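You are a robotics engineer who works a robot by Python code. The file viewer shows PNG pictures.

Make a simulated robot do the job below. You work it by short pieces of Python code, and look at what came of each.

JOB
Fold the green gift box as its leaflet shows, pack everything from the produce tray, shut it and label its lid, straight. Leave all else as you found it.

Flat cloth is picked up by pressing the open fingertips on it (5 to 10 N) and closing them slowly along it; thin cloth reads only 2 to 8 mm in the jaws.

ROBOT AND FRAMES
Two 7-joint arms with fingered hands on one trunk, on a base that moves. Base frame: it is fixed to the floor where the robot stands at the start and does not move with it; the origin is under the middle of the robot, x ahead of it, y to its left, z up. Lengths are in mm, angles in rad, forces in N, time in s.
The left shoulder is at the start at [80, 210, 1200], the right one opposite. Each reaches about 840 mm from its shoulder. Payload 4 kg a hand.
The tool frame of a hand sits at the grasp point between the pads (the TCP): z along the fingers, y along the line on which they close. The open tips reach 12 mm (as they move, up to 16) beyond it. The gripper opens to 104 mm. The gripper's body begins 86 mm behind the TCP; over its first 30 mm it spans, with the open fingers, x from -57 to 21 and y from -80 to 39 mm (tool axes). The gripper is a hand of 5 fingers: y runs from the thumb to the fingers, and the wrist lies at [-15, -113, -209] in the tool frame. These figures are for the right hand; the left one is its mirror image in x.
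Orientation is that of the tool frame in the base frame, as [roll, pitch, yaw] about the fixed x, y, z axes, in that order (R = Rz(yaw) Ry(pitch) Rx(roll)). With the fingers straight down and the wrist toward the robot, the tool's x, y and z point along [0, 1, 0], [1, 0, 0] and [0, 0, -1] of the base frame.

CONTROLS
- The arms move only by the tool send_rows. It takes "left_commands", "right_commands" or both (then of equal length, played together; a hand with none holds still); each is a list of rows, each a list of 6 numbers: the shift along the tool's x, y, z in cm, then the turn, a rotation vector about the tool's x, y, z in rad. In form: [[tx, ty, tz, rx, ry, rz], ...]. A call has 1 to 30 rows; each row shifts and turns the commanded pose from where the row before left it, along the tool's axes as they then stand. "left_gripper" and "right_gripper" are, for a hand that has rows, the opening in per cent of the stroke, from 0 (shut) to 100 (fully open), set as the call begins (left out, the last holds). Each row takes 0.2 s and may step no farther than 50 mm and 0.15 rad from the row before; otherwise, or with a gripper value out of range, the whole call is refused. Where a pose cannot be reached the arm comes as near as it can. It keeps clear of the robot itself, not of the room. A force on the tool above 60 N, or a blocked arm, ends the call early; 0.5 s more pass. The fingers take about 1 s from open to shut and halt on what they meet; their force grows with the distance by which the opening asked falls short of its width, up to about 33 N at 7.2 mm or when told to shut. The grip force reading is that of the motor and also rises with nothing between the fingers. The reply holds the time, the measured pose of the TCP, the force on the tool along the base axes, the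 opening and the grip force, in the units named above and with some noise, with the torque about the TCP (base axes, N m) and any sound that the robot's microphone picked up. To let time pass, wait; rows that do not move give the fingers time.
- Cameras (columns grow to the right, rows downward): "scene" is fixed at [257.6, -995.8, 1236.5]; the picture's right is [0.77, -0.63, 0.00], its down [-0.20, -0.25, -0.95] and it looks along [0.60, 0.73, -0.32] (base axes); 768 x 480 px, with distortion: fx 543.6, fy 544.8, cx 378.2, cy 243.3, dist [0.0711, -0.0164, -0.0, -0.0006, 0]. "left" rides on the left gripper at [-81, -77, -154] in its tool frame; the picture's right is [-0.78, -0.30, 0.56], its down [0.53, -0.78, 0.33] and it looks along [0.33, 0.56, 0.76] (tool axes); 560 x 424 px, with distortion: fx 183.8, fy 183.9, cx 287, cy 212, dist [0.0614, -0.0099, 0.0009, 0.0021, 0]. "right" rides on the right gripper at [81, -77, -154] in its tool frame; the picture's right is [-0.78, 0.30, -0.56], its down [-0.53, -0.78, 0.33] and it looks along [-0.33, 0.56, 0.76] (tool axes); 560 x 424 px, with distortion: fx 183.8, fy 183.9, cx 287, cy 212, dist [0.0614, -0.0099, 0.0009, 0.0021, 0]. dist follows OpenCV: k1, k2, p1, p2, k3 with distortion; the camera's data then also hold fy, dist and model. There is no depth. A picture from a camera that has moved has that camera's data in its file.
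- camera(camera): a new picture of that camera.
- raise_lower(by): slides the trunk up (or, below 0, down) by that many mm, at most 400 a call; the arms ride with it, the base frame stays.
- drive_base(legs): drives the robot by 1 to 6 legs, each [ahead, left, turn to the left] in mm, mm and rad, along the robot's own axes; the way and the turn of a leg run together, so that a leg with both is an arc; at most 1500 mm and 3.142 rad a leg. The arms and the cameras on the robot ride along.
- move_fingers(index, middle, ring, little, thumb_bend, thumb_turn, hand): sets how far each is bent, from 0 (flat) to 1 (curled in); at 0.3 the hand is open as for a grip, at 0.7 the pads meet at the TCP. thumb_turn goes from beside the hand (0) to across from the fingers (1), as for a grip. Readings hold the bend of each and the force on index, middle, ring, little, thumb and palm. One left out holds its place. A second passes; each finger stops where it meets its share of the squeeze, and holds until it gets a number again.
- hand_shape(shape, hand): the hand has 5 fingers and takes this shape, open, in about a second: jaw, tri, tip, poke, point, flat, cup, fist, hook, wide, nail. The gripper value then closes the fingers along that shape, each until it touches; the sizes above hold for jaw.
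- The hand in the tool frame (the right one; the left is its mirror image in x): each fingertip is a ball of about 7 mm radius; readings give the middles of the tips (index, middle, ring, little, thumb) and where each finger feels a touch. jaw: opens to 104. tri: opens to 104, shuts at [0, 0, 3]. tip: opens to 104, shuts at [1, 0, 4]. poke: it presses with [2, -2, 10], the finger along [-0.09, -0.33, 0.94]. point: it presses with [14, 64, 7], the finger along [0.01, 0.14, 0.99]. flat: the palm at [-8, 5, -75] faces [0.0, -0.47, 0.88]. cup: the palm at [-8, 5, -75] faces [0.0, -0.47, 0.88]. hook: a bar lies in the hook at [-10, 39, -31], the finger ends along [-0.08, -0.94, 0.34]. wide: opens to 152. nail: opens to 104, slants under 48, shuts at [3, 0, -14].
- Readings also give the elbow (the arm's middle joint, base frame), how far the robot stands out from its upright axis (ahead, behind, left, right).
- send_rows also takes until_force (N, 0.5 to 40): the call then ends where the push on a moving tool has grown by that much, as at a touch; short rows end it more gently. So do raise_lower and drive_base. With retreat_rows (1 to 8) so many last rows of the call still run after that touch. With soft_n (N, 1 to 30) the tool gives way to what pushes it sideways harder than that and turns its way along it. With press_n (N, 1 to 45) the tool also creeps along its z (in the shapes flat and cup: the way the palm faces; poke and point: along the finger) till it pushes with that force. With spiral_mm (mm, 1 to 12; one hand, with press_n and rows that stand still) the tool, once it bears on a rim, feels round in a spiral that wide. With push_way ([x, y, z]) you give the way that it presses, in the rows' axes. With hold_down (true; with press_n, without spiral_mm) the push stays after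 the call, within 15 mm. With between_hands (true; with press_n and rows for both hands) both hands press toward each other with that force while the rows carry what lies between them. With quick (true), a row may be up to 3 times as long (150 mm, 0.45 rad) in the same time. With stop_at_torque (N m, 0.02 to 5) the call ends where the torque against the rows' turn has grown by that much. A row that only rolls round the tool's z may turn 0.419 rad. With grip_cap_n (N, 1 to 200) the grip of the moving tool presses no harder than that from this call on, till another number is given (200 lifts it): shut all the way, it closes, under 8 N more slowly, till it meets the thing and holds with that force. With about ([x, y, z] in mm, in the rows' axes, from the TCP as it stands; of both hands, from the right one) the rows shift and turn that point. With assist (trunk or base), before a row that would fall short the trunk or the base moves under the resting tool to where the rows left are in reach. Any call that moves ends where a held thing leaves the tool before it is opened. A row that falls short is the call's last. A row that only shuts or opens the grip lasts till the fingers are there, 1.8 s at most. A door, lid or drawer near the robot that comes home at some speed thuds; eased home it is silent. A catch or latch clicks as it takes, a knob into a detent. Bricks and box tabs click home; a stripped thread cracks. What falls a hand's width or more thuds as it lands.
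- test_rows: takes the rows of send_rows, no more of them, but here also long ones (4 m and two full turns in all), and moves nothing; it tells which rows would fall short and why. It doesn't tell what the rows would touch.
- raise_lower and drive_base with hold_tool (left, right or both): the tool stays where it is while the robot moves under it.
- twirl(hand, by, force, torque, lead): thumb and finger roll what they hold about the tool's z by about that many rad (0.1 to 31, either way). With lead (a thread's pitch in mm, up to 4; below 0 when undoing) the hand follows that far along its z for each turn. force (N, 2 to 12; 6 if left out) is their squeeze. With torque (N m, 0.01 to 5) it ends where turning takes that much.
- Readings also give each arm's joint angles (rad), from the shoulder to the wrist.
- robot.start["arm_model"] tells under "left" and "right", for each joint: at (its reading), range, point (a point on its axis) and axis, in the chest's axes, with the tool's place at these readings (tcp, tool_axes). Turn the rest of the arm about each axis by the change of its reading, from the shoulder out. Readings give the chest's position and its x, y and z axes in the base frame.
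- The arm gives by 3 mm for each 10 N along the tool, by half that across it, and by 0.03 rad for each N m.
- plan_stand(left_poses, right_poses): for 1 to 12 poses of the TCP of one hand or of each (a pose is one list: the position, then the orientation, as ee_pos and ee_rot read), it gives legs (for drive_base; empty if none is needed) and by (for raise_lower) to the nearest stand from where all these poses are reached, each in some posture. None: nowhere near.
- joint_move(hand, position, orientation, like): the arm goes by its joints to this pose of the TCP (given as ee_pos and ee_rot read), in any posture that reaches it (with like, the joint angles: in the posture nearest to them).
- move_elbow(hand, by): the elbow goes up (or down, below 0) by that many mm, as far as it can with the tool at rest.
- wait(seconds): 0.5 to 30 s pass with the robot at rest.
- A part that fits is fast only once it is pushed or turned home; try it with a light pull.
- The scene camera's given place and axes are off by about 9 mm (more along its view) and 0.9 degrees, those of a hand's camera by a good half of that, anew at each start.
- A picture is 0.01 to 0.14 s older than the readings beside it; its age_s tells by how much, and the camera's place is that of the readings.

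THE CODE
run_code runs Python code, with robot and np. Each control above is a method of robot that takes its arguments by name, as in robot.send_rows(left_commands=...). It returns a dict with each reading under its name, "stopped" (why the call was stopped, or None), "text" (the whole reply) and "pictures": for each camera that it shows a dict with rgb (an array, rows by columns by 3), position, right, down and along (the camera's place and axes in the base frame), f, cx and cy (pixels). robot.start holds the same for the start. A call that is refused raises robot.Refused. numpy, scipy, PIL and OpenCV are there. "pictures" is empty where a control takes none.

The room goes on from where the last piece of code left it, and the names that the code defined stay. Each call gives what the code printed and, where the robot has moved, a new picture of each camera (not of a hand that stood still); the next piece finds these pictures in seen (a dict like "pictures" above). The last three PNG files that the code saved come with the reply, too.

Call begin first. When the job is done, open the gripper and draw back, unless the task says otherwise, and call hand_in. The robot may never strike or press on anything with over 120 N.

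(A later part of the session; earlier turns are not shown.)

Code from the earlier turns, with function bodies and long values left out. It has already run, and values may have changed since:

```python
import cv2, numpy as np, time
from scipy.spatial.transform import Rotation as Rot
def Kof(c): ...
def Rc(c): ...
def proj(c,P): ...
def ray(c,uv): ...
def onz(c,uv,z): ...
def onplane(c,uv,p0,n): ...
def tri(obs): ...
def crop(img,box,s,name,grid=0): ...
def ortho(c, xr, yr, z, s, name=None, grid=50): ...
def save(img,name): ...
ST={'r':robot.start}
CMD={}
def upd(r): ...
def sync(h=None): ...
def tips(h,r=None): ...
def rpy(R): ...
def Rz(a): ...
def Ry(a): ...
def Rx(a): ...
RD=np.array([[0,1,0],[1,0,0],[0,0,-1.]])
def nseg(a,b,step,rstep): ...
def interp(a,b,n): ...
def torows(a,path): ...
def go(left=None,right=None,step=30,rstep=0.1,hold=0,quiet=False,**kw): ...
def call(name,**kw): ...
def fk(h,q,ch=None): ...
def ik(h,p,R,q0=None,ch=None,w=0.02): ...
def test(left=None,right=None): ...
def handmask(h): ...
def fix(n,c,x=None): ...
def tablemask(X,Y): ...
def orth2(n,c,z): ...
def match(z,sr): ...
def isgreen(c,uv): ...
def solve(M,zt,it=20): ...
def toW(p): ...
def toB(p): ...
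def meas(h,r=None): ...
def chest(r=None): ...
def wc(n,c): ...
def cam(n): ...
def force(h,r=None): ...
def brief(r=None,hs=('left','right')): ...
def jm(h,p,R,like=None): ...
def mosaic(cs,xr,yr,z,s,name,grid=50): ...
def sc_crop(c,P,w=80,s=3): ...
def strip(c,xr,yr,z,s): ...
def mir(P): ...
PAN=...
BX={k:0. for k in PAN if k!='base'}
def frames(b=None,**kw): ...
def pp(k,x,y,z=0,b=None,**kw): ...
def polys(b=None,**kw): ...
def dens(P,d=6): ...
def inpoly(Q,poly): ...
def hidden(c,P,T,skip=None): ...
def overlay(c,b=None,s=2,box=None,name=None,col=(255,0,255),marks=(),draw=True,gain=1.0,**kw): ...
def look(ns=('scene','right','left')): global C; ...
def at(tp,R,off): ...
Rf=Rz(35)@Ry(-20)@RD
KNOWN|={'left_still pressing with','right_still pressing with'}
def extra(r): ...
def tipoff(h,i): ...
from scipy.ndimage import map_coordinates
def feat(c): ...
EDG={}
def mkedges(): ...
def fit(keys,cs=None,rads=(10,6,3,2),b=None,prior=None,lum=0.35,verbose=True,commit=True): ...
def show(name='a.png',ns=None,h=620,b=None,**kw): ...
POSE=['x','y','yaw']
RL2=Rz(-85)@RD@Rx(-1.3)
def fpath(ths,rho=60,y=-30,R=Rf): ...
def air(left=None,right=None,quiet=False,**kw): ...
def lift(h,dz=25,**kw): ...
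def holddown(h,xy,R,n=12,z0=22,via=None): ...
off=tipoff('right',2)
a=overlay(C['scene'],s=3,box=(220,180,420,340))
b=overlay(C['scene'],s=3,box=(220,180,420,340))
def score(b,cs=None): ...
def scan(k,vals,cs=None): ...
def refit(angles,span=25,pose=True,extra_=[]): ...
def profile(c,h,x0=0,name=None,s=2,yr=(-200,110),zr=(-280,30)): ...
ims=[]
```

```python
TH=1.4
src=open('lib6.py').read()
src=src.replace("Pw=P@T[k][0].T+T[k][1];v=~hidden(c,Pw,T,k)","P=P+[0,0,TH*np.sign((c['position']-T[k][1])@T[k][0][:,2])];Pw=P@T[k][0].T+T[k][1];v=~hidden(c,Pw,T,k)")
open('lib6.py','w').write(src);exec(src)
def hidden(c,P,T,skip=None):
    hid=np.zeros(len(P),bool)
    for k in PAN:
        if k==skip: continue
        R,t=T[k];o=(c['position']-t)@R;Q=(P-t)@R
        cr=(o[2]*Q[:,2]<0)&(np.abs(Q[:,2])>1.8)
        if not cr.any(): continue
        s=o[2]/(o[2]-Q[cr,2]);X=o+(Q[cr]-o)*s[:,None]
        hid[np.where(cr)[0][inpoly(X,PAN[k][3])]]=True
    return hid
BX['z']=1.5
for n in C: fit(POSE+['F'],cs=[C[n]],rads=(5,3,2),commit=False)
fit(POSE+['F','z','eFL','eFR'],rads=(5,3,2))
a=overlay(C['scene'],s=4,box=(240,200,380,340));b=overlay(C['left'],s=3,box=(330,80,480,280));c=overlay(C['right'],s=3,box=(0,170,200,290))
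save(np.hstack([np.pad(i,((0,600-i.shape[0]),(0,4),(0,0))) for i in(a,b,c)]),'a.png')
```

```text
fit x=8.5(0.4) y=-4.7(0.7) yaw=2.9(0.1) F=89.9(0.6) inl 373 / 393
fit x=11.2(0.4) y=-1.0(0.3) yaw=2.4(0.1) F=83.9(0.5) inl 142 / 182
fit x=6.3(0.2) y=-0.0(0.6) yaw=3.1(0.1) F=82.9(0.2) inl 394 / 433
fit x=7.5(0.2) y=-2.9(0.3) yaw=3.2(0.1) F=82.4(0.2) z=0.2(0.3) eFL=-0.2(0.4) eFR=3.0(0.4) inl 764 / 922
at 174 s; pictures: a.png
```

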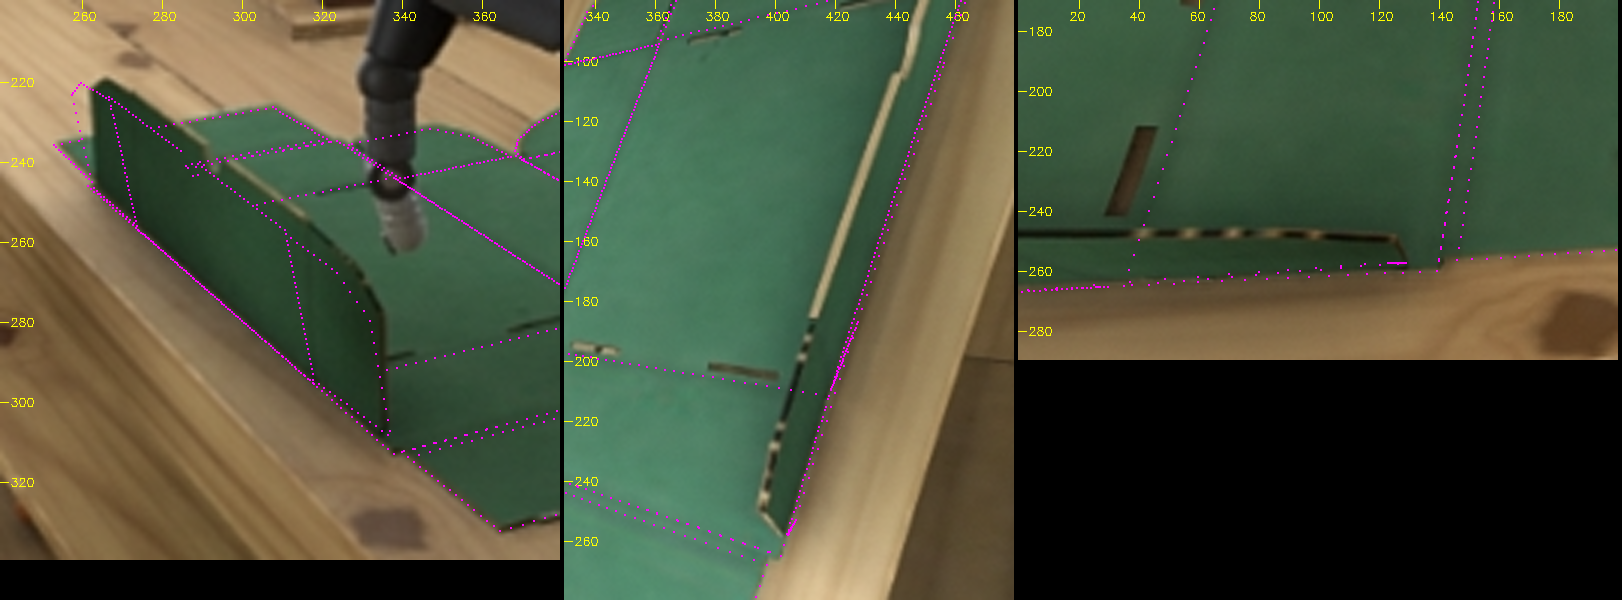

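```python
def silmap(c):
    if '_s' not in c:
        G,L=feat(c);im=c['rgb'].astype(np.float32)
        s=np.clip((G-0.06)/0.08,-1,1)
        grey=(np.abs(G)<0.05)&(im[...,2]>=im[...,0]-8)|(im.max(2)<22)
        s[grey]=0
        if c['name']!='scene': s*=handmask(c['name'])>0
        c['_s']=cv2.resize(s,None,fx=2,fy=2,interpolation=cv2.INTER_LINEAR)
    return c['_s']
DP={k:dens(np.c_[np.array(PAN[k][3],float),np.zeros(len(PAN[k][3]))],15) for k in PAN}
def sil(b,cs=None):
    T=frames(b);tot=0
    for c in (cs or C).values():
        S_=silmap(c);m=np.zeros(S_.shape,np.uint8)
        for k,P in DP.items():
            uv=proj(c,P@T[k][0].T+T[k][1]);uv=uv[uv[:,0]>-5e3]
            if len(uv)>2: cv2.fillPoly(m,[np.round((uv*2+.5)*4).astype(np.int32)],1,shift=2)
        tot+=S_[m>0].sum()/4*(1 if c['name']=='scene' else 0.15)
    return tot
def total(b,cs=None): return sil(b,cs)+3*score(b,cs)
def scan(k,vals,cs=None):
    sc=[total(dict(BX,**{k:v}),cs) for v in vals];j=int(np.argmax(sc));BX[k]=float(vals[j]);return BX[k]
def refit(angles,span=20,pose=True,extra_=[],big=False):
    K=(POSE if pose else [])+extra_
    if big:
        for _ in range(2):
            for k in K: scan(k,BX[k]+np.arange(-5,5.1,1.)*(4 if k in'xy' else 1.5))
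    for k in angles: scan(k,BX[k]+np.arange(-span,span+.1,2.5))
    cand=[fit(K+angles,rads=(4,3,2),commit=False,verbose=False),fit(K+angles,rads=(12,8,5,3,2),commit=False,verbose=False),fit(K+angles,cs=[C['scene']],rads=(12,8,5,3,2),commit=False,verbose=False,prior={k:8 for k in K+angles})]
    BX.update(max(cand,key=total))
    for k in angles: scan(k,BX[k]+np.arange(-10,10.1,2.))
    return fit(K+angles,rads=(2.5,2))
BX.update(z=1.5,eFL=0,eFR=0);t0=time.time();refit(['F']);print(time.time()-t0)
a=overlay(C['scene'],s=4,box=(240,200,380,340));b=overlay(C['left'],s=3,box=(330,80,480,280));c=overlay(C['right'],s=3,box=(0,170,200,290))
save(np.hstack([np.pad(i,((0,600-i.shape[0]),(0,4),(0,0))) for i in(a,b,c)]),'a.png')
```

```text
fit x=7.8(0.2) y=-3.5(0.3) yaw=3.2(0.0) F=90.9(0.2) inl 778 / 944
4.923756837844849
at 174 s; pictures: a.png
```

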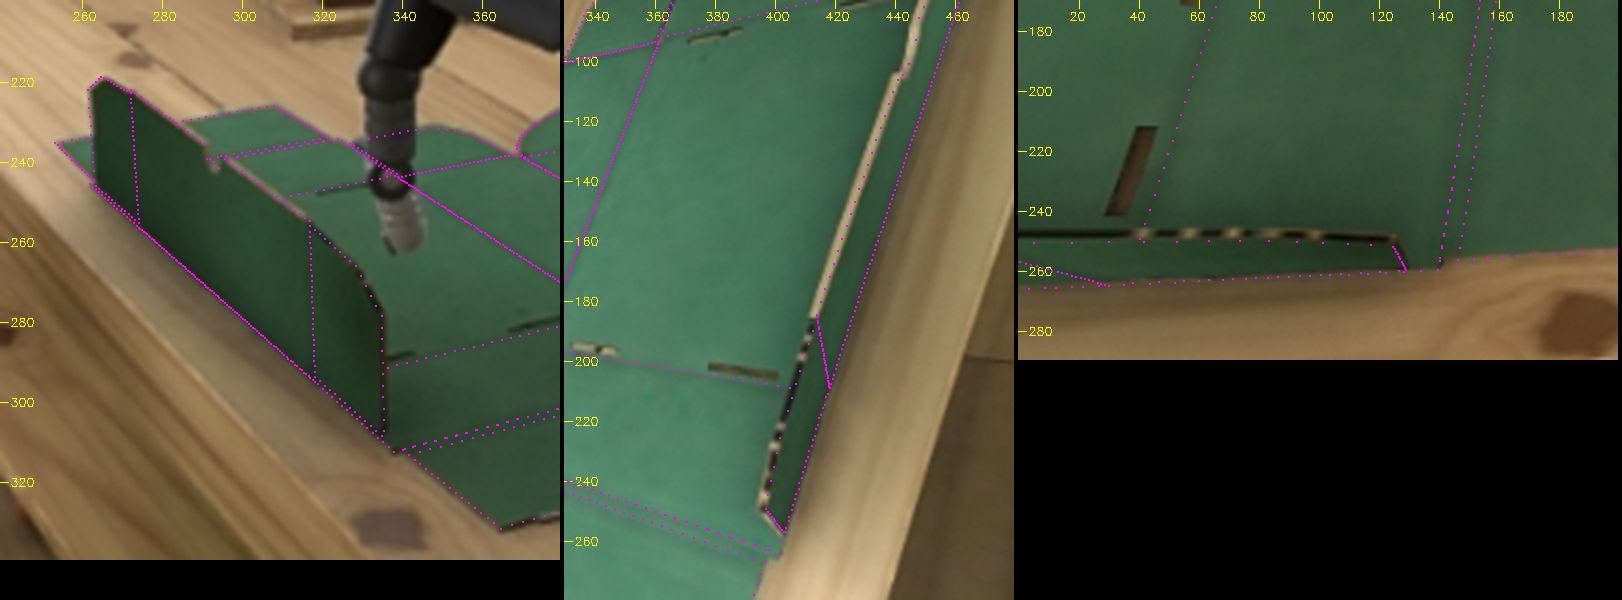

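```python
def basepose():
    x,y,hd=ST['r']['robot x, y, heading'];return np.r_[toW([x,y,0])[:2],np.degrees(hd)+12]
def drive_to(x,y,hd,**kw):
    b=basepose();d=Rz(-b[2])@np.array([x-b[0],y-b[1],0]);t=np.radians(hd-b[2])
    legs=[]
    if np.hypot(d[0],d[1])>3: legs.append([float(d[0]),float(d[1]),0.])
    if abs(t)>0.01: legs.append([0.,0.,float(t)])
    call('drive_base',legs=legs,**kw);call('wait',seconds=0.7);sync();print('base',basepose());brief()
print(basepose())
drive_to(-470,70,-22)
Rp=Rz(3.2)@RD
test(right=[(np.array([-70,-60,140.]),Rp),(np.array([-70,0,55.]),Rp),(np.array([-165,0,45.]),Rp)])
tipFL=np.array([11.3,105,-19.])
Rl=Rz(-70)@Ry(-12)@RD
test(left=[at((150,200,130),Rl,tipFL),at((240,140,22),Rl,tipFL),at((265,75,22),Rl,tipFL),at((140,75,220),Rl,tipFL)])
```

```text
[-553.52  -14.81    1.06]
base [-467.07   69.1   -21.58]
  L [127.8  70.2 148.9] F [ 0.1  0.2 -0.2] w 104.1 ff [0.1, 0.1, 0.0, 0.0, 0.0, 0.1]  err [0. 0. 0.]
  R [-138.6 -414.5  151.4] F [ 0.  -0.2  0.1] w 62.7 ff [0.0, 0.0, 0.0, 0.0, 0.0, 0.0]  err [0. 0. 0.]
TEST every row is in reach
right fingertips at the last pose, as now bent (base frame): [[688.0, -74.0, 860.0], [685.0, -91.0, 860.0], [684.0, -107.0, 864.0], [683.0, -122.0, 876.0], [610.0, -68.0, 860.0]]
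TEST every row is in reach
left fingertips at the last pose, as now bent (base frame): [[942.0, -27.0, 1008.0], [959.0, -25.0, 1008.0], [976.0, -23.0, 1012.0], [990.0, -14.0, 1030.0], [932.0, 89.0, 985.0]]
at 177 s; pictures: scene, right, left
```

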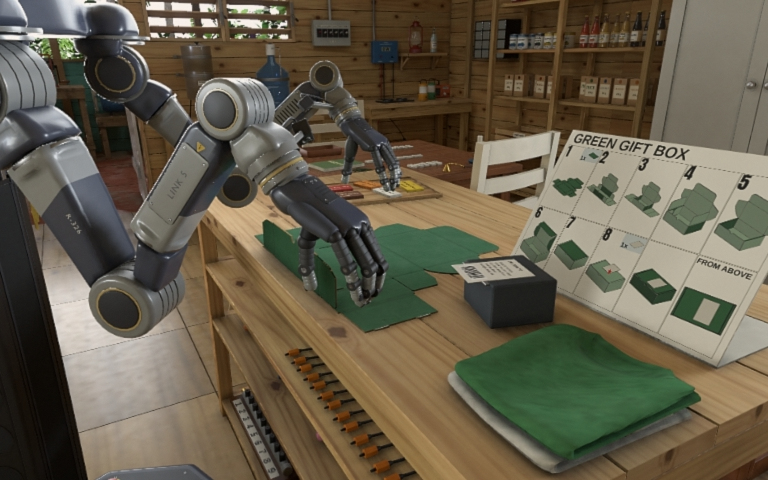

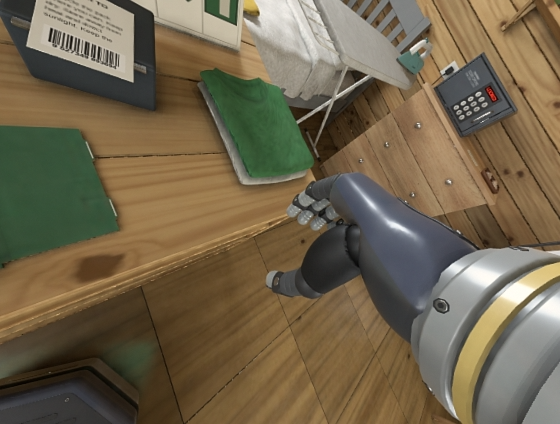

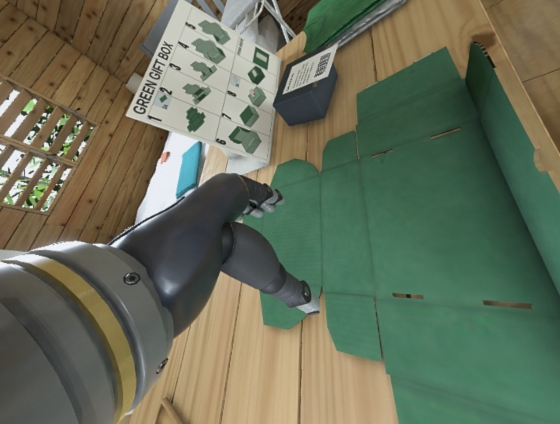

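```python
call('hand_shape',shape='flat',hand='left')
air(left=[at((200,215,130),Rl,tipFL),at((225,225,45),Rl,tipFL)]);print(tips('left'),ST['r']['left_elbow'],toW(ST['r']['left_elbow']))
g=pp('F',-77.5-56,2)
air(right=[(np.array([-110,-200,150.]),Rp),(g+[0,0,65],Rp)],right_gripper=45)
air(right=(g,Rp),step=15)
go(right=CMD['right'],hold=8,right_gripper=0,grip_cap_n=12)
print(ST['r']['right_gripper_force'],tips('right'))
go(right=(g+[-78,0,0],Rp),step=8,hold=2)
look();BX['x']-=78;refit(['F'],extra_=['pitch']);show(ns=['scene'])
```

```text
L [180.1 312.2   4.7] F [-0.   0.1  0.5] w 95.8 ff [0.0, 0.1, 0.1, 0.0, 0.0, 0.0]  err [-0.5 -1.8  0.1]
[[199.27 224.63  48.87]
 [224.28 222.52  46.16]
 [241.57 238.23  48.41]
 [254.25 267.87  55.7 ]
 [158.11 256.45  62.64]] [757.0, 226.8, 982.7] [-123.23  317.62  164.  ]
  R [-69.5  -6.  123. ] F [ 0.3 -0.5  0.4] w 47.0 ff [0.1, 0.1, 0.0, 0.1, 0.0, 0.0]  err [-0.7 -0.3  0.5]
  R [-70.1  -5.2  57.6] F [ 0.3  0.1 -0.3] w 47.0 ff [0.0, 0.1, 0.0, 0.0, 0.1, 0.0]  err [-1.3  0.5  0.1]
   >> right_touch: [[6.3, -0.7, 4.3], [-11.3, -1.2, 3.6], [-26.8, -2.1, 1.6], -, [-0.1, -3.6, 2.4]]
  R [-70.1  -5.   57.7] F [ 0.1 -0.1 -0. ] w 0.1 ff [4.7, 3.1, 2.7, 0.1, 10.5, 0.0]  err [-1.4  0.7  0.2]
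12.1 [[-67.19   1.6   54.3 ]
 [-65.83 -16.15  53.6 ]
 [-65.79 -33.48  56.2 ]
 [-66.05 -47.52  70.  ]
 [-80.62  -4.91  54.01]]
   >> right_touch: [[7.1, 0.2, 3.5], [-11.3, -2.0, 3.8], [-26.1, -3.7, 0.3], -, [-0.6, -3.6, 1.8]]
  R [-148.4   -3.5   59.2] F [-0.2 -0.  -0.3] w 0.1 ff [6.4, 2.3, 1.4, 0.0, 10.1, 0.0]  err [-1.7  2.2  1.7]
fit x=-69.4(0.1) y=-13.1(0.2) yaw=-4.2(0.0) pitch=0.3(0.0) F=84.6(0.2) inl 772 / 865
at 195 s; pictures: scene, right, left, a.png
```

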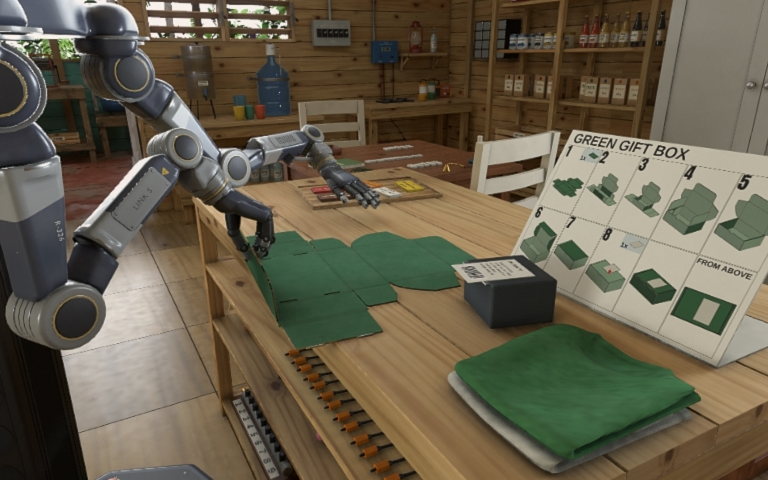

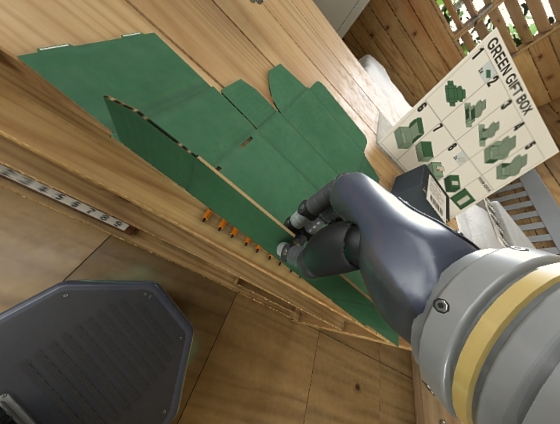

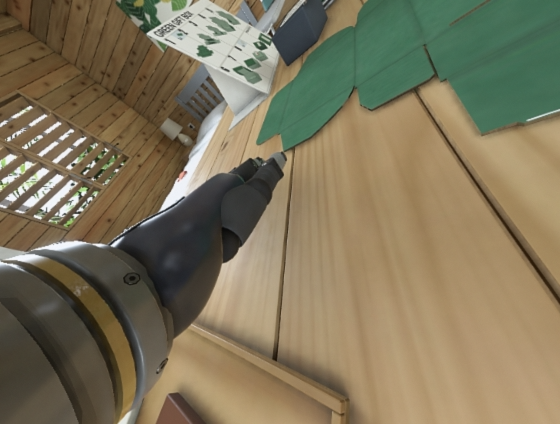

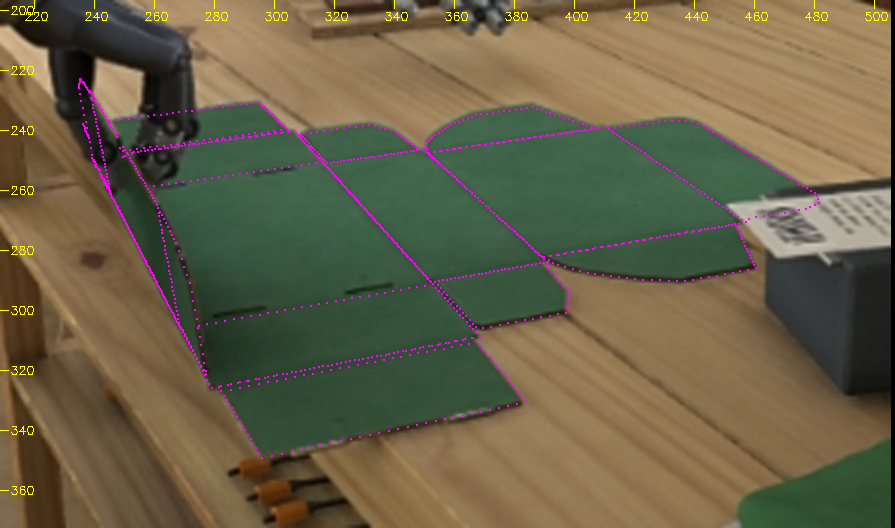

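```python
def rot_about(pose,c,Rr):
    c=np.array(c,float);return (c+Rr@(pose[0]-c),Rr@pose[1])
p,R=CMD['right'];go(right=(p,Rz(6.5)@R),rstep=0.03,hold=2)
FLAT=CMD['right']
piv=np.array([-111.5,0,0]);ax=Rz(2.2)@np.array([0,1.,0])
def tilt(a): return rot_about(FLAT,piv,Rot.from_rotvec(-ax*np.radians(a)).as_matrix())
t=test(right=tilt(16))
go(right=[tilt(a) for a in(4,8,12,15)],rstep=0.03,hold=4)
look();BX.update(yaw=2.2,y=-3,pitch=-12,z=9,x=-72,F=88,B=-3,lid=-2)
scan('pitch',np.arange(-18,1,1.))
refit(['F','B','lid'],span=8,extra_=['pitch','z']);show(ns=['scene'])
```

```text
>> right_touch: [[6.5, 2.3, 5.2], [-9.8, -1.0, 4.8], -, -, [-0.8, -3.5, 3.0]]
  R [-147.8   -4.8   58.9] F [ 0.4 -0.2 -0.1] w 0.1 ff [8.0, 2.2, 0.1, 0.0, 10.2, 0.0]  err [-1.1  0.9  1.4]
TEST every row is in reach
right fingertips at the last pose, as now bent (base frame): [[658.0, -75.0, 863.0], [654.0, -92.0, 863.0], [649.0, -109.0, 867.0], [647.0, -122.0, 879.0], [644.0, -80.0, 860.0]]
   >> right_touch: [[6.8, 2.1, 4.2], [-10.2, -3.3, 3.3], [-26.8, -5.8, 0.2], -, [-1.3, -2.3, 1.5]]
  R [-162.9   -4.7   49.3] F [-0.3 -0.8  3. ] w 0.1 ff [8.6, 2.2, 0.8, 0.0, 10.9, 0.1]  err [-2.5  1.6  2.9]
fit x=-75.6(0.3) y=-12.1(0.4) yaw=-4.3(0.1) pitch=-10.7(0.3) z=11.7(0.3) F=84.0(0.5) B=-0.3(0.6) lid=-3.0(0.5) inl 548 / 686
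at 199 s; pictures: scene, right, a.png
```

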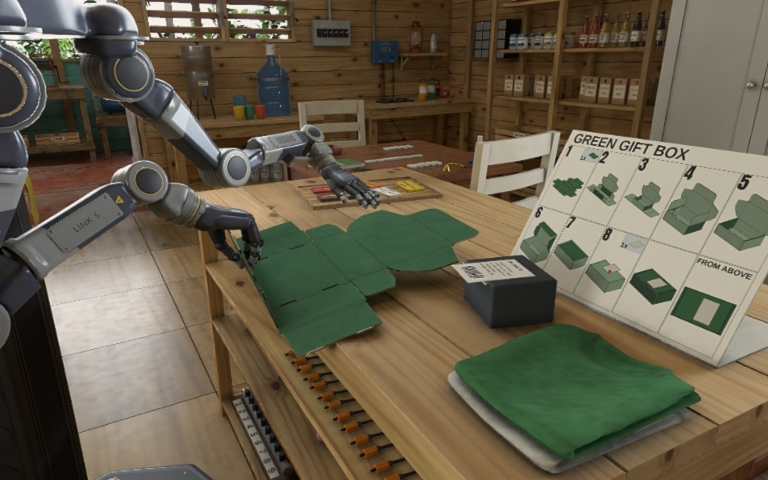

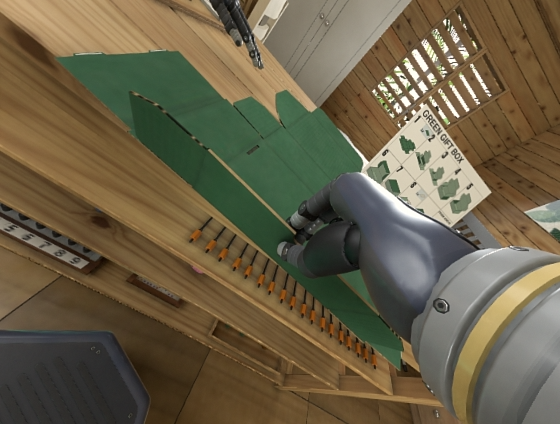

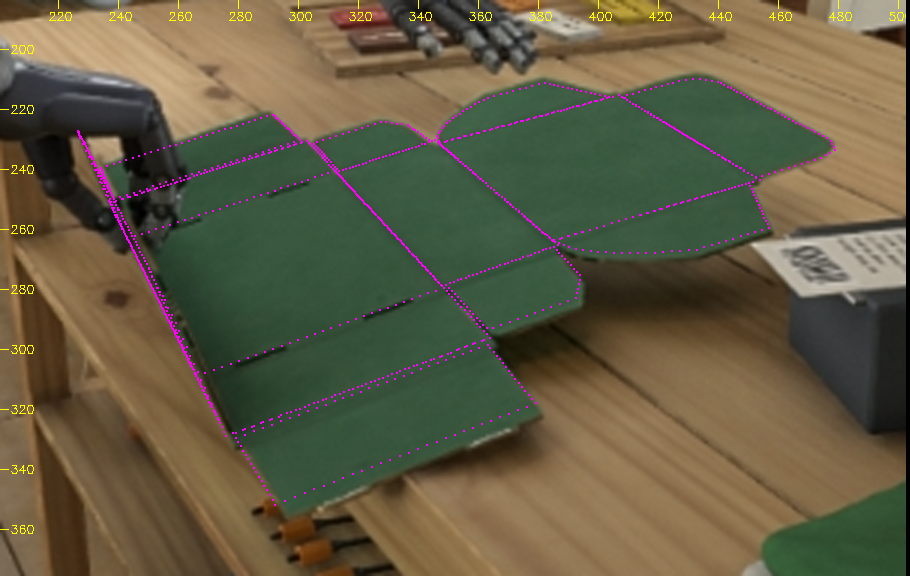

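```python
go(right=[tilt(a) for a in(18,20)],rstep=0.03,hold=4)
look();BX.update(pitch=-15,z=14)
refit(['F','B','lid'],span=6,extra_=['pitch','z','roll'])
print('wing',pp('wL',272,176),pp('wL',222,176),'tuck',pp('T',330,100))
Rl=Rz(-75)@Ry(-12)@RD;offL=tipoff('left',1)
tgt=pp('lid',312,72);tgt[2]=24
d=Rl@np.array([0,1.,0]);d[2]=0;d/=np.linalg.norm(d)
if pp('wL',222,176)[2]>55:
    air(left=[at(tgt-d*150+[0,0,8],Rl,offL),at(tgt-d*120,Rl,offL)])
    go(left=at(tgt,Rl,offL),step=12,hold=2);print(tips('left'),toW(ST['r']['left_elbow']))
look();refit([],extra_=['pitch','z','roll']);show(ns=['scene'])
```

```text
>> right_touch: [[7.4, 2.0, 4.3], [-9.8, -1.8, 3.8], [-26.1, -6.2, -0.2], -, [-0.3, -2.7, 2.1]]
  R [-166.    -6.    44.5] F [-1.   0.5  2.8] w 0.1 ff [8.3, 2.1, 0.8, 0.0, 11.1, 0.1]  err [-1.7  0.4  2.6]
fit x=-74.3(0.2) y=-12.9(0.3) yaw=-3.7(0.0) pitch=-15.6(0.2) z=12.4(0.2) roll=1.8(0.0) F=87.6(0.4) B=0.3(0.5) lid=-2.4(0.4) inl 701 / 822
wing [198.17 145.66  86.89] [149.64 148.78  75.24] tuck [250.11  66.2   98.17]
   >> right_touch: [[7.5, 2.2, 3.8], [-9.6, -2.2, 3.6], [-25.1, -5.9, -0.4], -, [-0.7, -2.5, 2.2]]
   >> right_touch: [[6.9, 2.4, 3.6], [-10.8, -1.9, 3.8], [-26.9, -5.9, 0.0], -, [-1.1, -2.4, 2.3]]
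  L [165.8 249.4 -17.9] F [ 0.  -0.5  0.5] w 95.8 ff [0.0, 0.1, 0.0, 0.0, 0.1, 0.0]  err [ 2.   1.  -0.5]
   >> right_touch: [[6.4, 1.2, 4.4], [-10.1, -1.5, 4.3], [-25.8, -5.7, 0.3], -, [-0.9, -3.3, 3.3]]
  L [195.1 132.1 -18.8] F [ 0.1 -0.2  0.3] w 95.8 ff [0.0, 0.1, 0.1, 0.0, 0.1, 0.1]  err [ 0.3 -0.5 -1.4]
[[207.09  43.28  25.46]
 [231.85  39.16  22.76]
 [250.35  53.42  25.  ]
 [265.38  81.94  32.27]
 [168.63  78.35  39.19]] [-129.13  245.82  146.5 ]
fit x=-74.8(0.2) y=-13.3(0.3) yaw=-3.6(0.0) pitch=-15.8(0.0) z=12.9(0.2) roll=1.8(0.0) inl 645 / 778
at 205 s; pictures: scene, right, left, a.png
```

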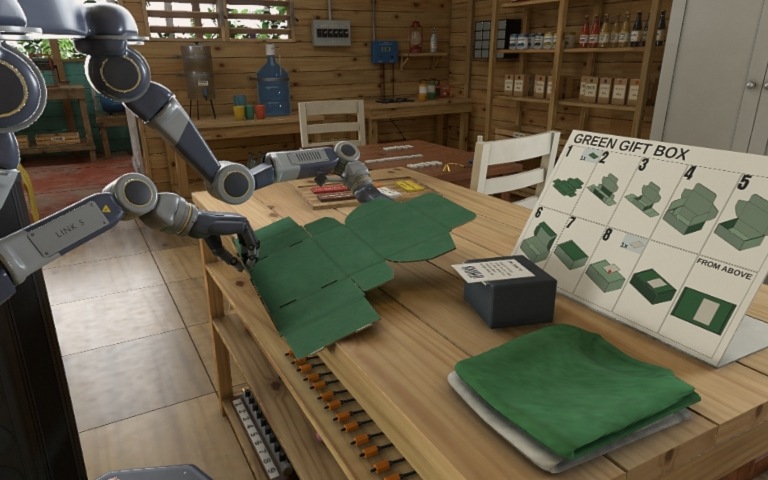

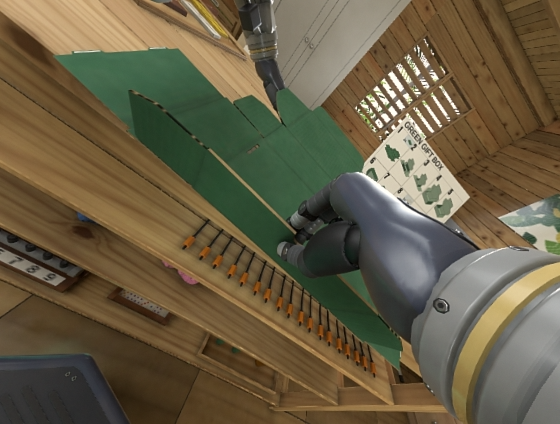

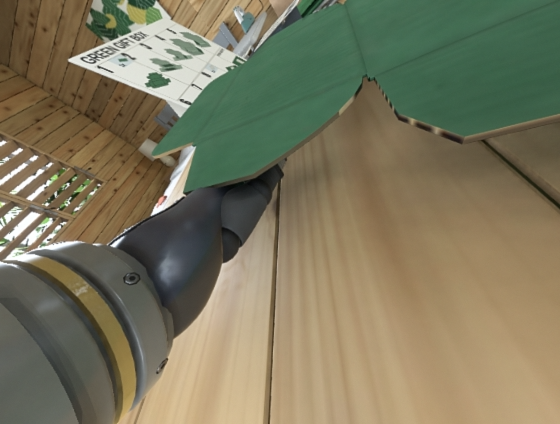

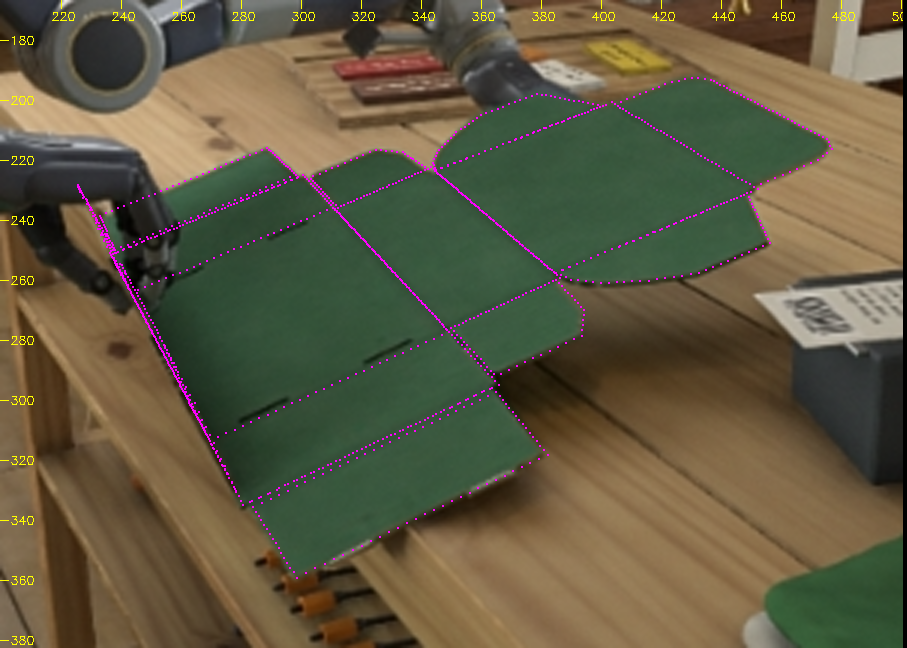

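```python
go(right=[tilt(a) for a in(17,14,12)],rstep=0.03,hold=2)
go(right=CMD['right'],hold=5,right_gripper=35,grip_cap_n=200)
p,R=CMD['right']
go(right=(p-R[:,2]*60,R),step=15,quiet=True)
look(('scene','left','right'));BX.update(pitch=-11,z=9,roll=1)
refit(['F','B','lid','wL'],span=8,extra_=['pitch','z','roll']);show(ns=['scene'])
```

```text
>> right_touch: [[7.0, 0.9, 3.8], [-10.0, -2.2, 3.5], [-25.1, -6.4, -0.1], -, [-0.6, -3.1, 3.1]]
  R [-159.8   -5.6   50.9] F [-0.5 -0.  -0.3] w 0.1 ff [7.7, 0.7, 1.1, 0.0, 9.8, 0.0]  err [-1.9  0.6  2. ]
  R [-160.    -5.5   50.8] F [-0.2  0.  -0. ] w 32.9 ff [0.0, 0.0, 0.0, 0.0, 0.0, 0.0]  err [-2.   0.7  1.9]
fit x=-75.1(0.2) y=-13.1(0.3) yaw=-3.8(0.1) pitch=-13.3(0.3) z=11.0(0.4) roll=1.4(0.1) F=92.3(0.4) B=3.4(0.7) lid=-2.0(0.6) wL=3.1(0.5) inl 712 / 763
at 211 s; pictures: scene, right, a.png
```

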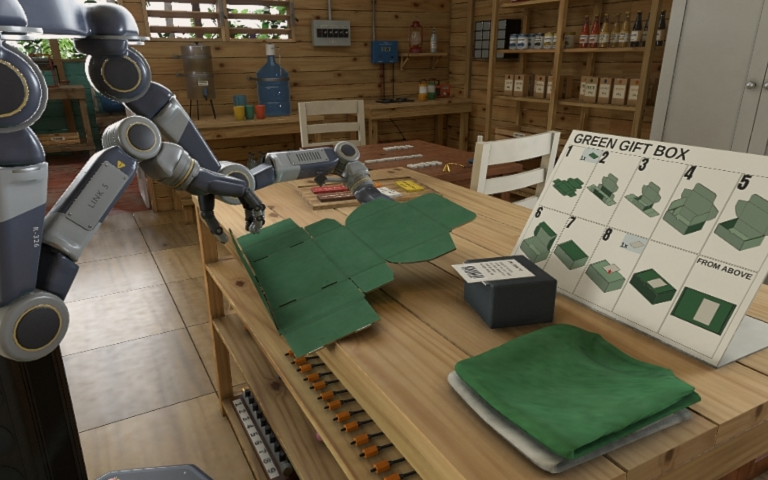

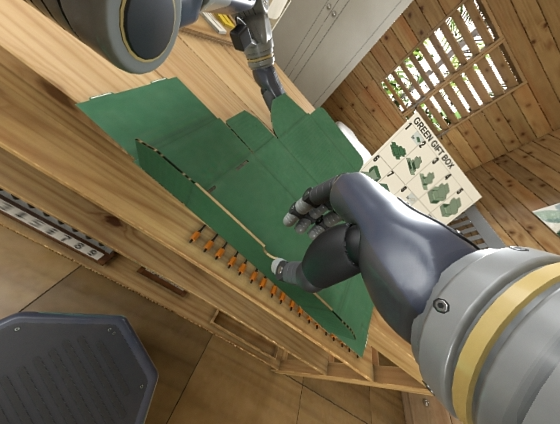

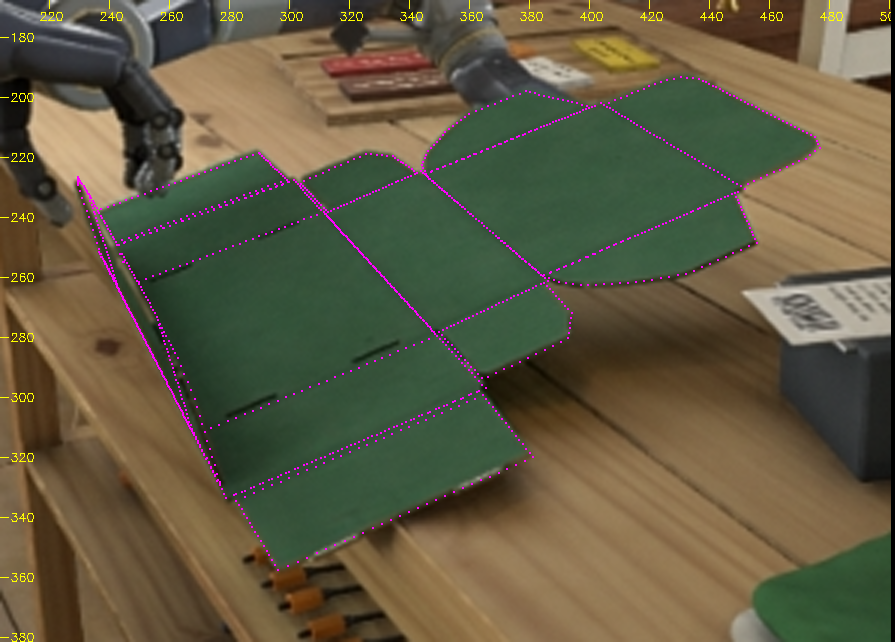

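```python
Rh=Rz(10)@RD
p,R=CMD['right']
air(right=[(p+[0,0,10],R),(np.array([-66,-5,110.]),Rh),(np.array([-66,-5,45.]),Rh)],right_gripper=40)
go(right=(np.array([-64,-5,14.]),Rh),step=4,hold=1)
go(right=CMD['right'],hold=6,press_n=15,hold_down=True)
look();BX.update(pitch=0,z=1.5,roll=0,x=-72,B=18,lid=5,wL=15)
refit(['B','lid','wL','F'],span=14);show(ns=['scene'])
print(ST['r']['left_finger forces'],ST['r'].get('left_touch'),force('left'))
```

```text
R [-66.2  -6.1  44.5] F [0.1 0.2 0.9] w 37.3 ff [0.0, 0.0, 0.1, 0.0, 0.1, 0.1]  err [-0.2 -1.1 -0.5]
   >> right_touch: [[10.4, 29.1, 11.5], -, -, -, [2.9, -32.7, 12.3]]
  R [-63.3  -5.   16.8] F [ 0.1 -0.7  6. ] w 40.7 ff [5.7, 0.0, 0.0, 0.1, 1.1, 0.0]  err [0.7 0.  2.8]
   >> right_touch: [[9.1, 29.6, 12.4], [-9.5, 26.2, 12.3], -, -, [2.7, -33.4, 12.7]]
  R [-62.7  -5.1  17. ] F [-0.5 -1.2 13.5] w 42.1 ff [2.6, 1.5, 0.0, 0.0, 10.1, 0.0]  err [0. 0. 0.]
fit x=-74.4(0.1) y=-14.2(0.3) yaw=-3.7(0.0) B=13.9(0.2) lid=8.2(0.3) wL=19.0(0.4) F=89.2(0.4) inl 672 / 815
[0.0, 0.1, 0.1, 0.0, 0.0, 1.6] None [ 0.25  0.11 -1.94]
at 217 s; pictures: scene, right, a.png
```

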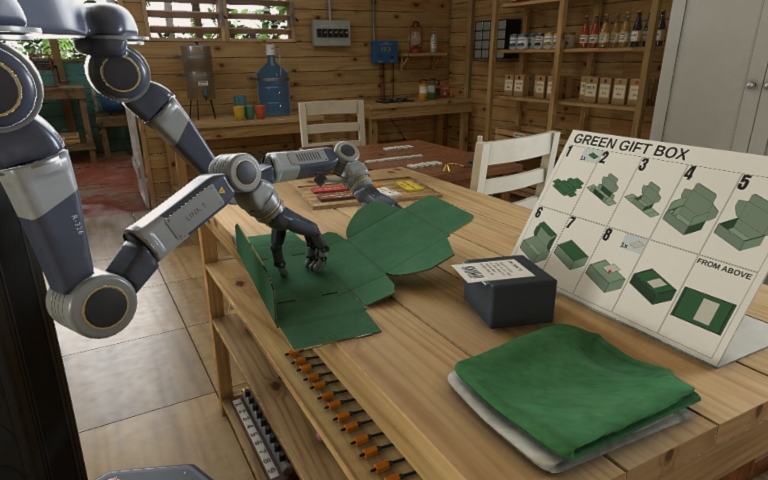

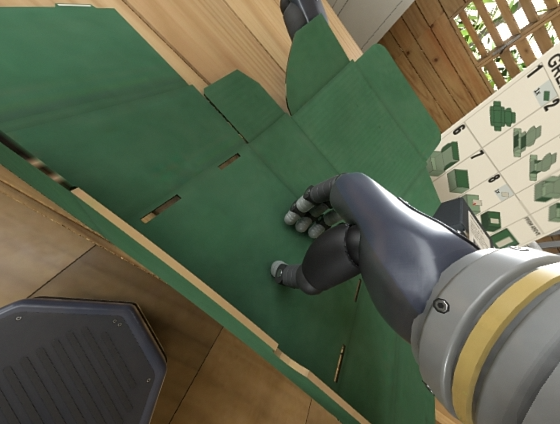

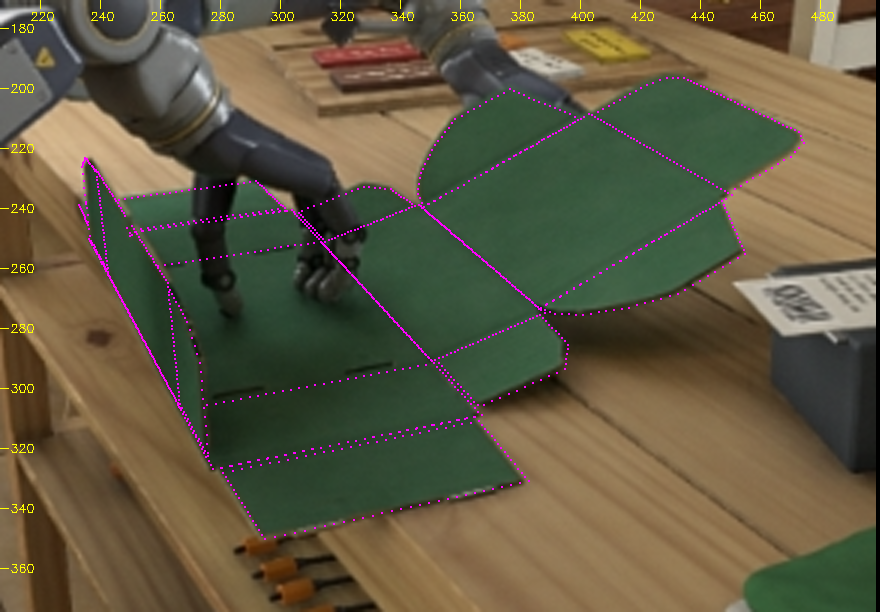

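```python
CAMO={'left':np.array([-81,-77,-154.]),'right':np.array([81,-77,-154.])}
WRI={'left':np.array([15,-113,-209.]),'right':np.array([-15,-113,-209.])}
def chk(h,path):
    q=np.array(ST['r'][h+'_joint angles'])
    for p,R in path:
        q,e1,e2=ik(h,p,R,q);pts=fk(h,q)[2]
        print('tcp',np.round(p),'cam',np.round(p+R@CAMO[h]),'wrist',np.round(pts[5]),'elbow',np.round(pts[3]),'q',np.round(q,1),'' if e1<2 and e2<.02 else 'ERR %.0f %.2f'%(e1,e2))
offL=tipoff('left',1)
def lidpose(B,lid=10,xf=290,y=60,roll=None,yaw=-80,pit=-34):
    roll=0.85*(B+lid)-8 if roll is None else roll
    R=Rz(BX['yaw'])@Ry(-roll)@Rz(yaw)@Ry(pit)@RD
    return at(pp('lid',xf,y,-13,B=B,lid=lid),R,offL)
path=[lidpose(b) for b in(16,30,45,60,75,85)]
chk('left',path);test(left=path)
```

```text
tcp [208. 102.  -9.] cam [ 93. 243.  47.] wrist [173. 315.  92.] elbow [-113.  250.  159.] q [ 0.5  0.8  0.3  0.5  1.1 -1.5 -2.1] 
tcp [202. 102.  38.] cam [ 78. 244.  68.] wrist [147. 316. 128.] elbow [-143.  239.  134.] q [ 0.4  0.7  0.3  0.8  1.2 -1.6 -2.1] 
tcp [183. 103.  85.] cam [ 56. 245.  85.] wrist [110. 319. 157.] elbow [-174.  232.  115.] q [ 0.4  0.6  0.3  1.1  1.2 -1.6 -2.2] 
tcp [153. 105. 125.] cam [ 29. 247.  95.] wrist [ 67. 322. 176.] elbow [-209.  229.  100.] q [ 0.3  0.4  0.4  1.4  1.4 -1.6 -2.3] 
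tcp [114. 108. 155.] cam [  0. 249.  97.] wrist [ 19. 325. 183.] elbow [-250.  229.   88.] q [ 0.3  0.3  0.4  1.6  1.5 -1.6 -2.4] 
tcp [ 84. 110. 169.] cam [-19. 250.  93.] wrist [-13. 327. 181.] elbow [-281.  230.   82.] q [ 0.3  0.2  0.4  1.7  1.6 -1.6 -2.5] 
TEST every row is in reach
left fingertips at the last pose, as now bent (base frame): [[832.0, -63.0, 1008.0], [836.0, -71.0, 1032.0], [847.0, -61.0, 1051.0], [861.0, -36.0, 1067.0], [836.0, -23.0, 973.0]]
at 217 s; pictures: scene
```

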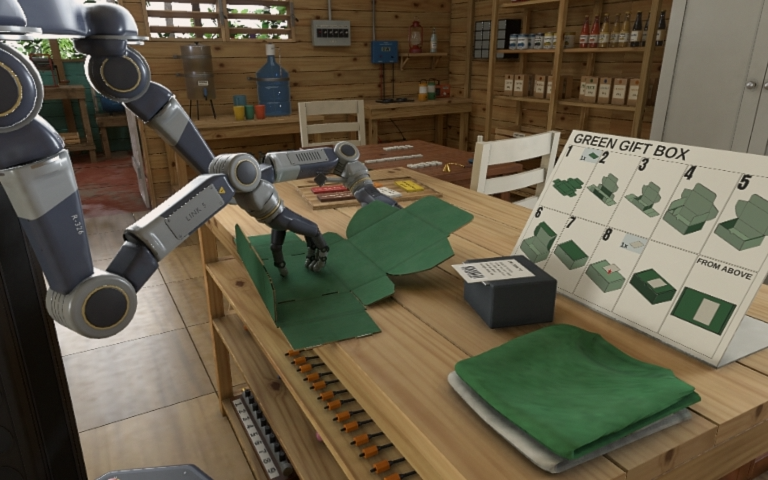

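```python
KNOWN|={'left_touch','right_touch'}
def touch(h): 
    for l in ST['r']['text'].split('\n'):
        if l.startswith(h+'_touch'): print('  ',l)
go(left=[lidpose(15,pit=-28,roll=8),lidpose(24,pit=-32),lidpose(35),lidpose(50)],step=10,rstep=0.05,hold=2);touch('left')
look();BX.update(B=50,lid=10,wL=8)
refit(['B','lid','wL','T'],span=14);show(ns=['scene'])
```

```text
L [174.9 104.6  98.8] F [ 1.2 -0.2 -0.6] w 0.1 ff [0.3, 0.0, 0.0, 0.0, 0.5, 0.8]  err [ 1.   0.8 -0.7]
   left_touch: [-, -, -, -, [-42.8, 60.5, -52.6]]
fit x=-73.8(0.1) y=-14.1(0.3) yaw=-3.9(0.1) B=54.0(0.2) lid=7.5(0.5) wL=10.1(0.3) T=-0.2(0.7) inl 641 / 839
at 223 s; pictures: scene, left, a.png
```

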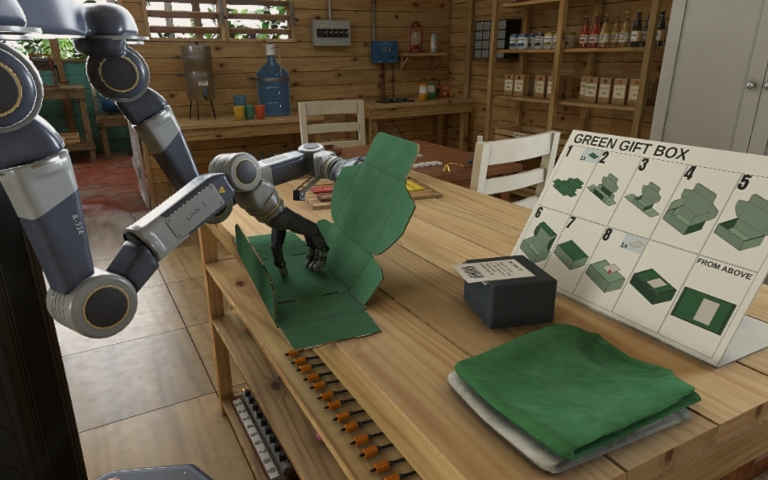

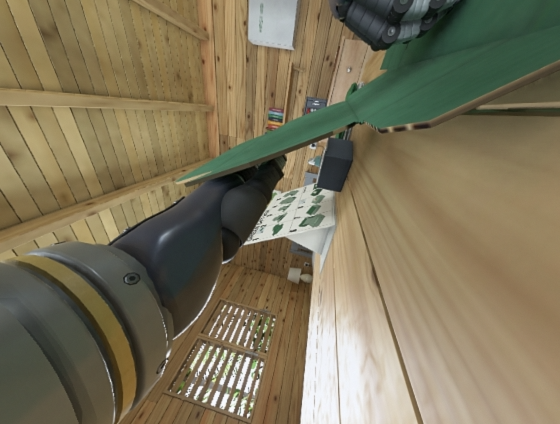

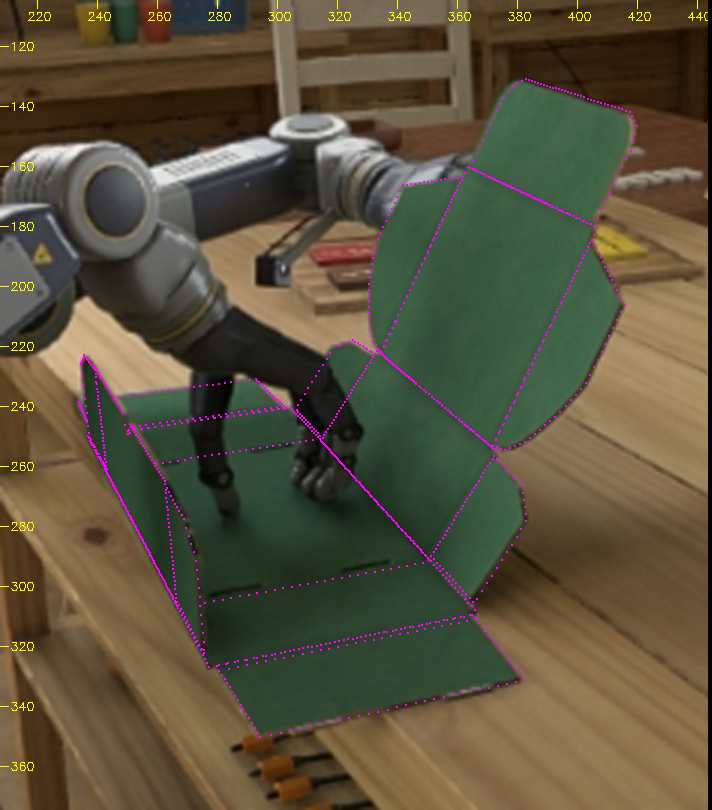

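```python
go(left=[lidpose(b) for b in(62,74,84)],step=12,rstep=0.06,hold=2);touch('left')
look();BX.update(B=87,lid=7,wL=8)
refit(['B','lid','wL'],span=10);a=overlay(C['scene'],s=2.5,box=(200,90,440,360))
go(left=[lidpose(b) for b in(72,60,48)],step=14,rstep=0.06,hold=2);touch('left')
look();BX.update(B=63,lid=2,wL=5)
refit(['B','lid','wL'],span=14);b=overlay(C['scene'],s=2.5,box=(200,90,440,360))
save(np.hstack([a,b]),'a.png')
```

```text
L [ 90.8 110.  168.3] F [ 1.8 -0.3 -0.3] w 0.1 ff [0.1, 0.0, 0.1, 0.2, 1.3, 0.0]  err [2.2 1.3 0.5]
   left_touch: [-, -, -, -, [-46.2, 61.0, -51.4]]
fit x=-73.8(0.1) y=-13.5(0.4) yaw=-3.8(0.1) B=90.3(0.3) lid=6.5(0.5) wL=5.0(0.4) inl 656 / 854
  L [180.6 106.5  94.3] F [ 0.1 -0.1 -0.4] w 0.1 ff [0.0, 0.0, 0.0, 0.0, 0.0, 0.4]  err [2.2 3.  0.4]
fit x=-74.3(0.1) y=-13.2(0.3) yaw=-3.8(0.1) B=56.1(0.3) lid=-0.2(0.4) wL=8.3(0.4) inl 660 / 853
at 228 s; pictures: scene, left, a.png
```

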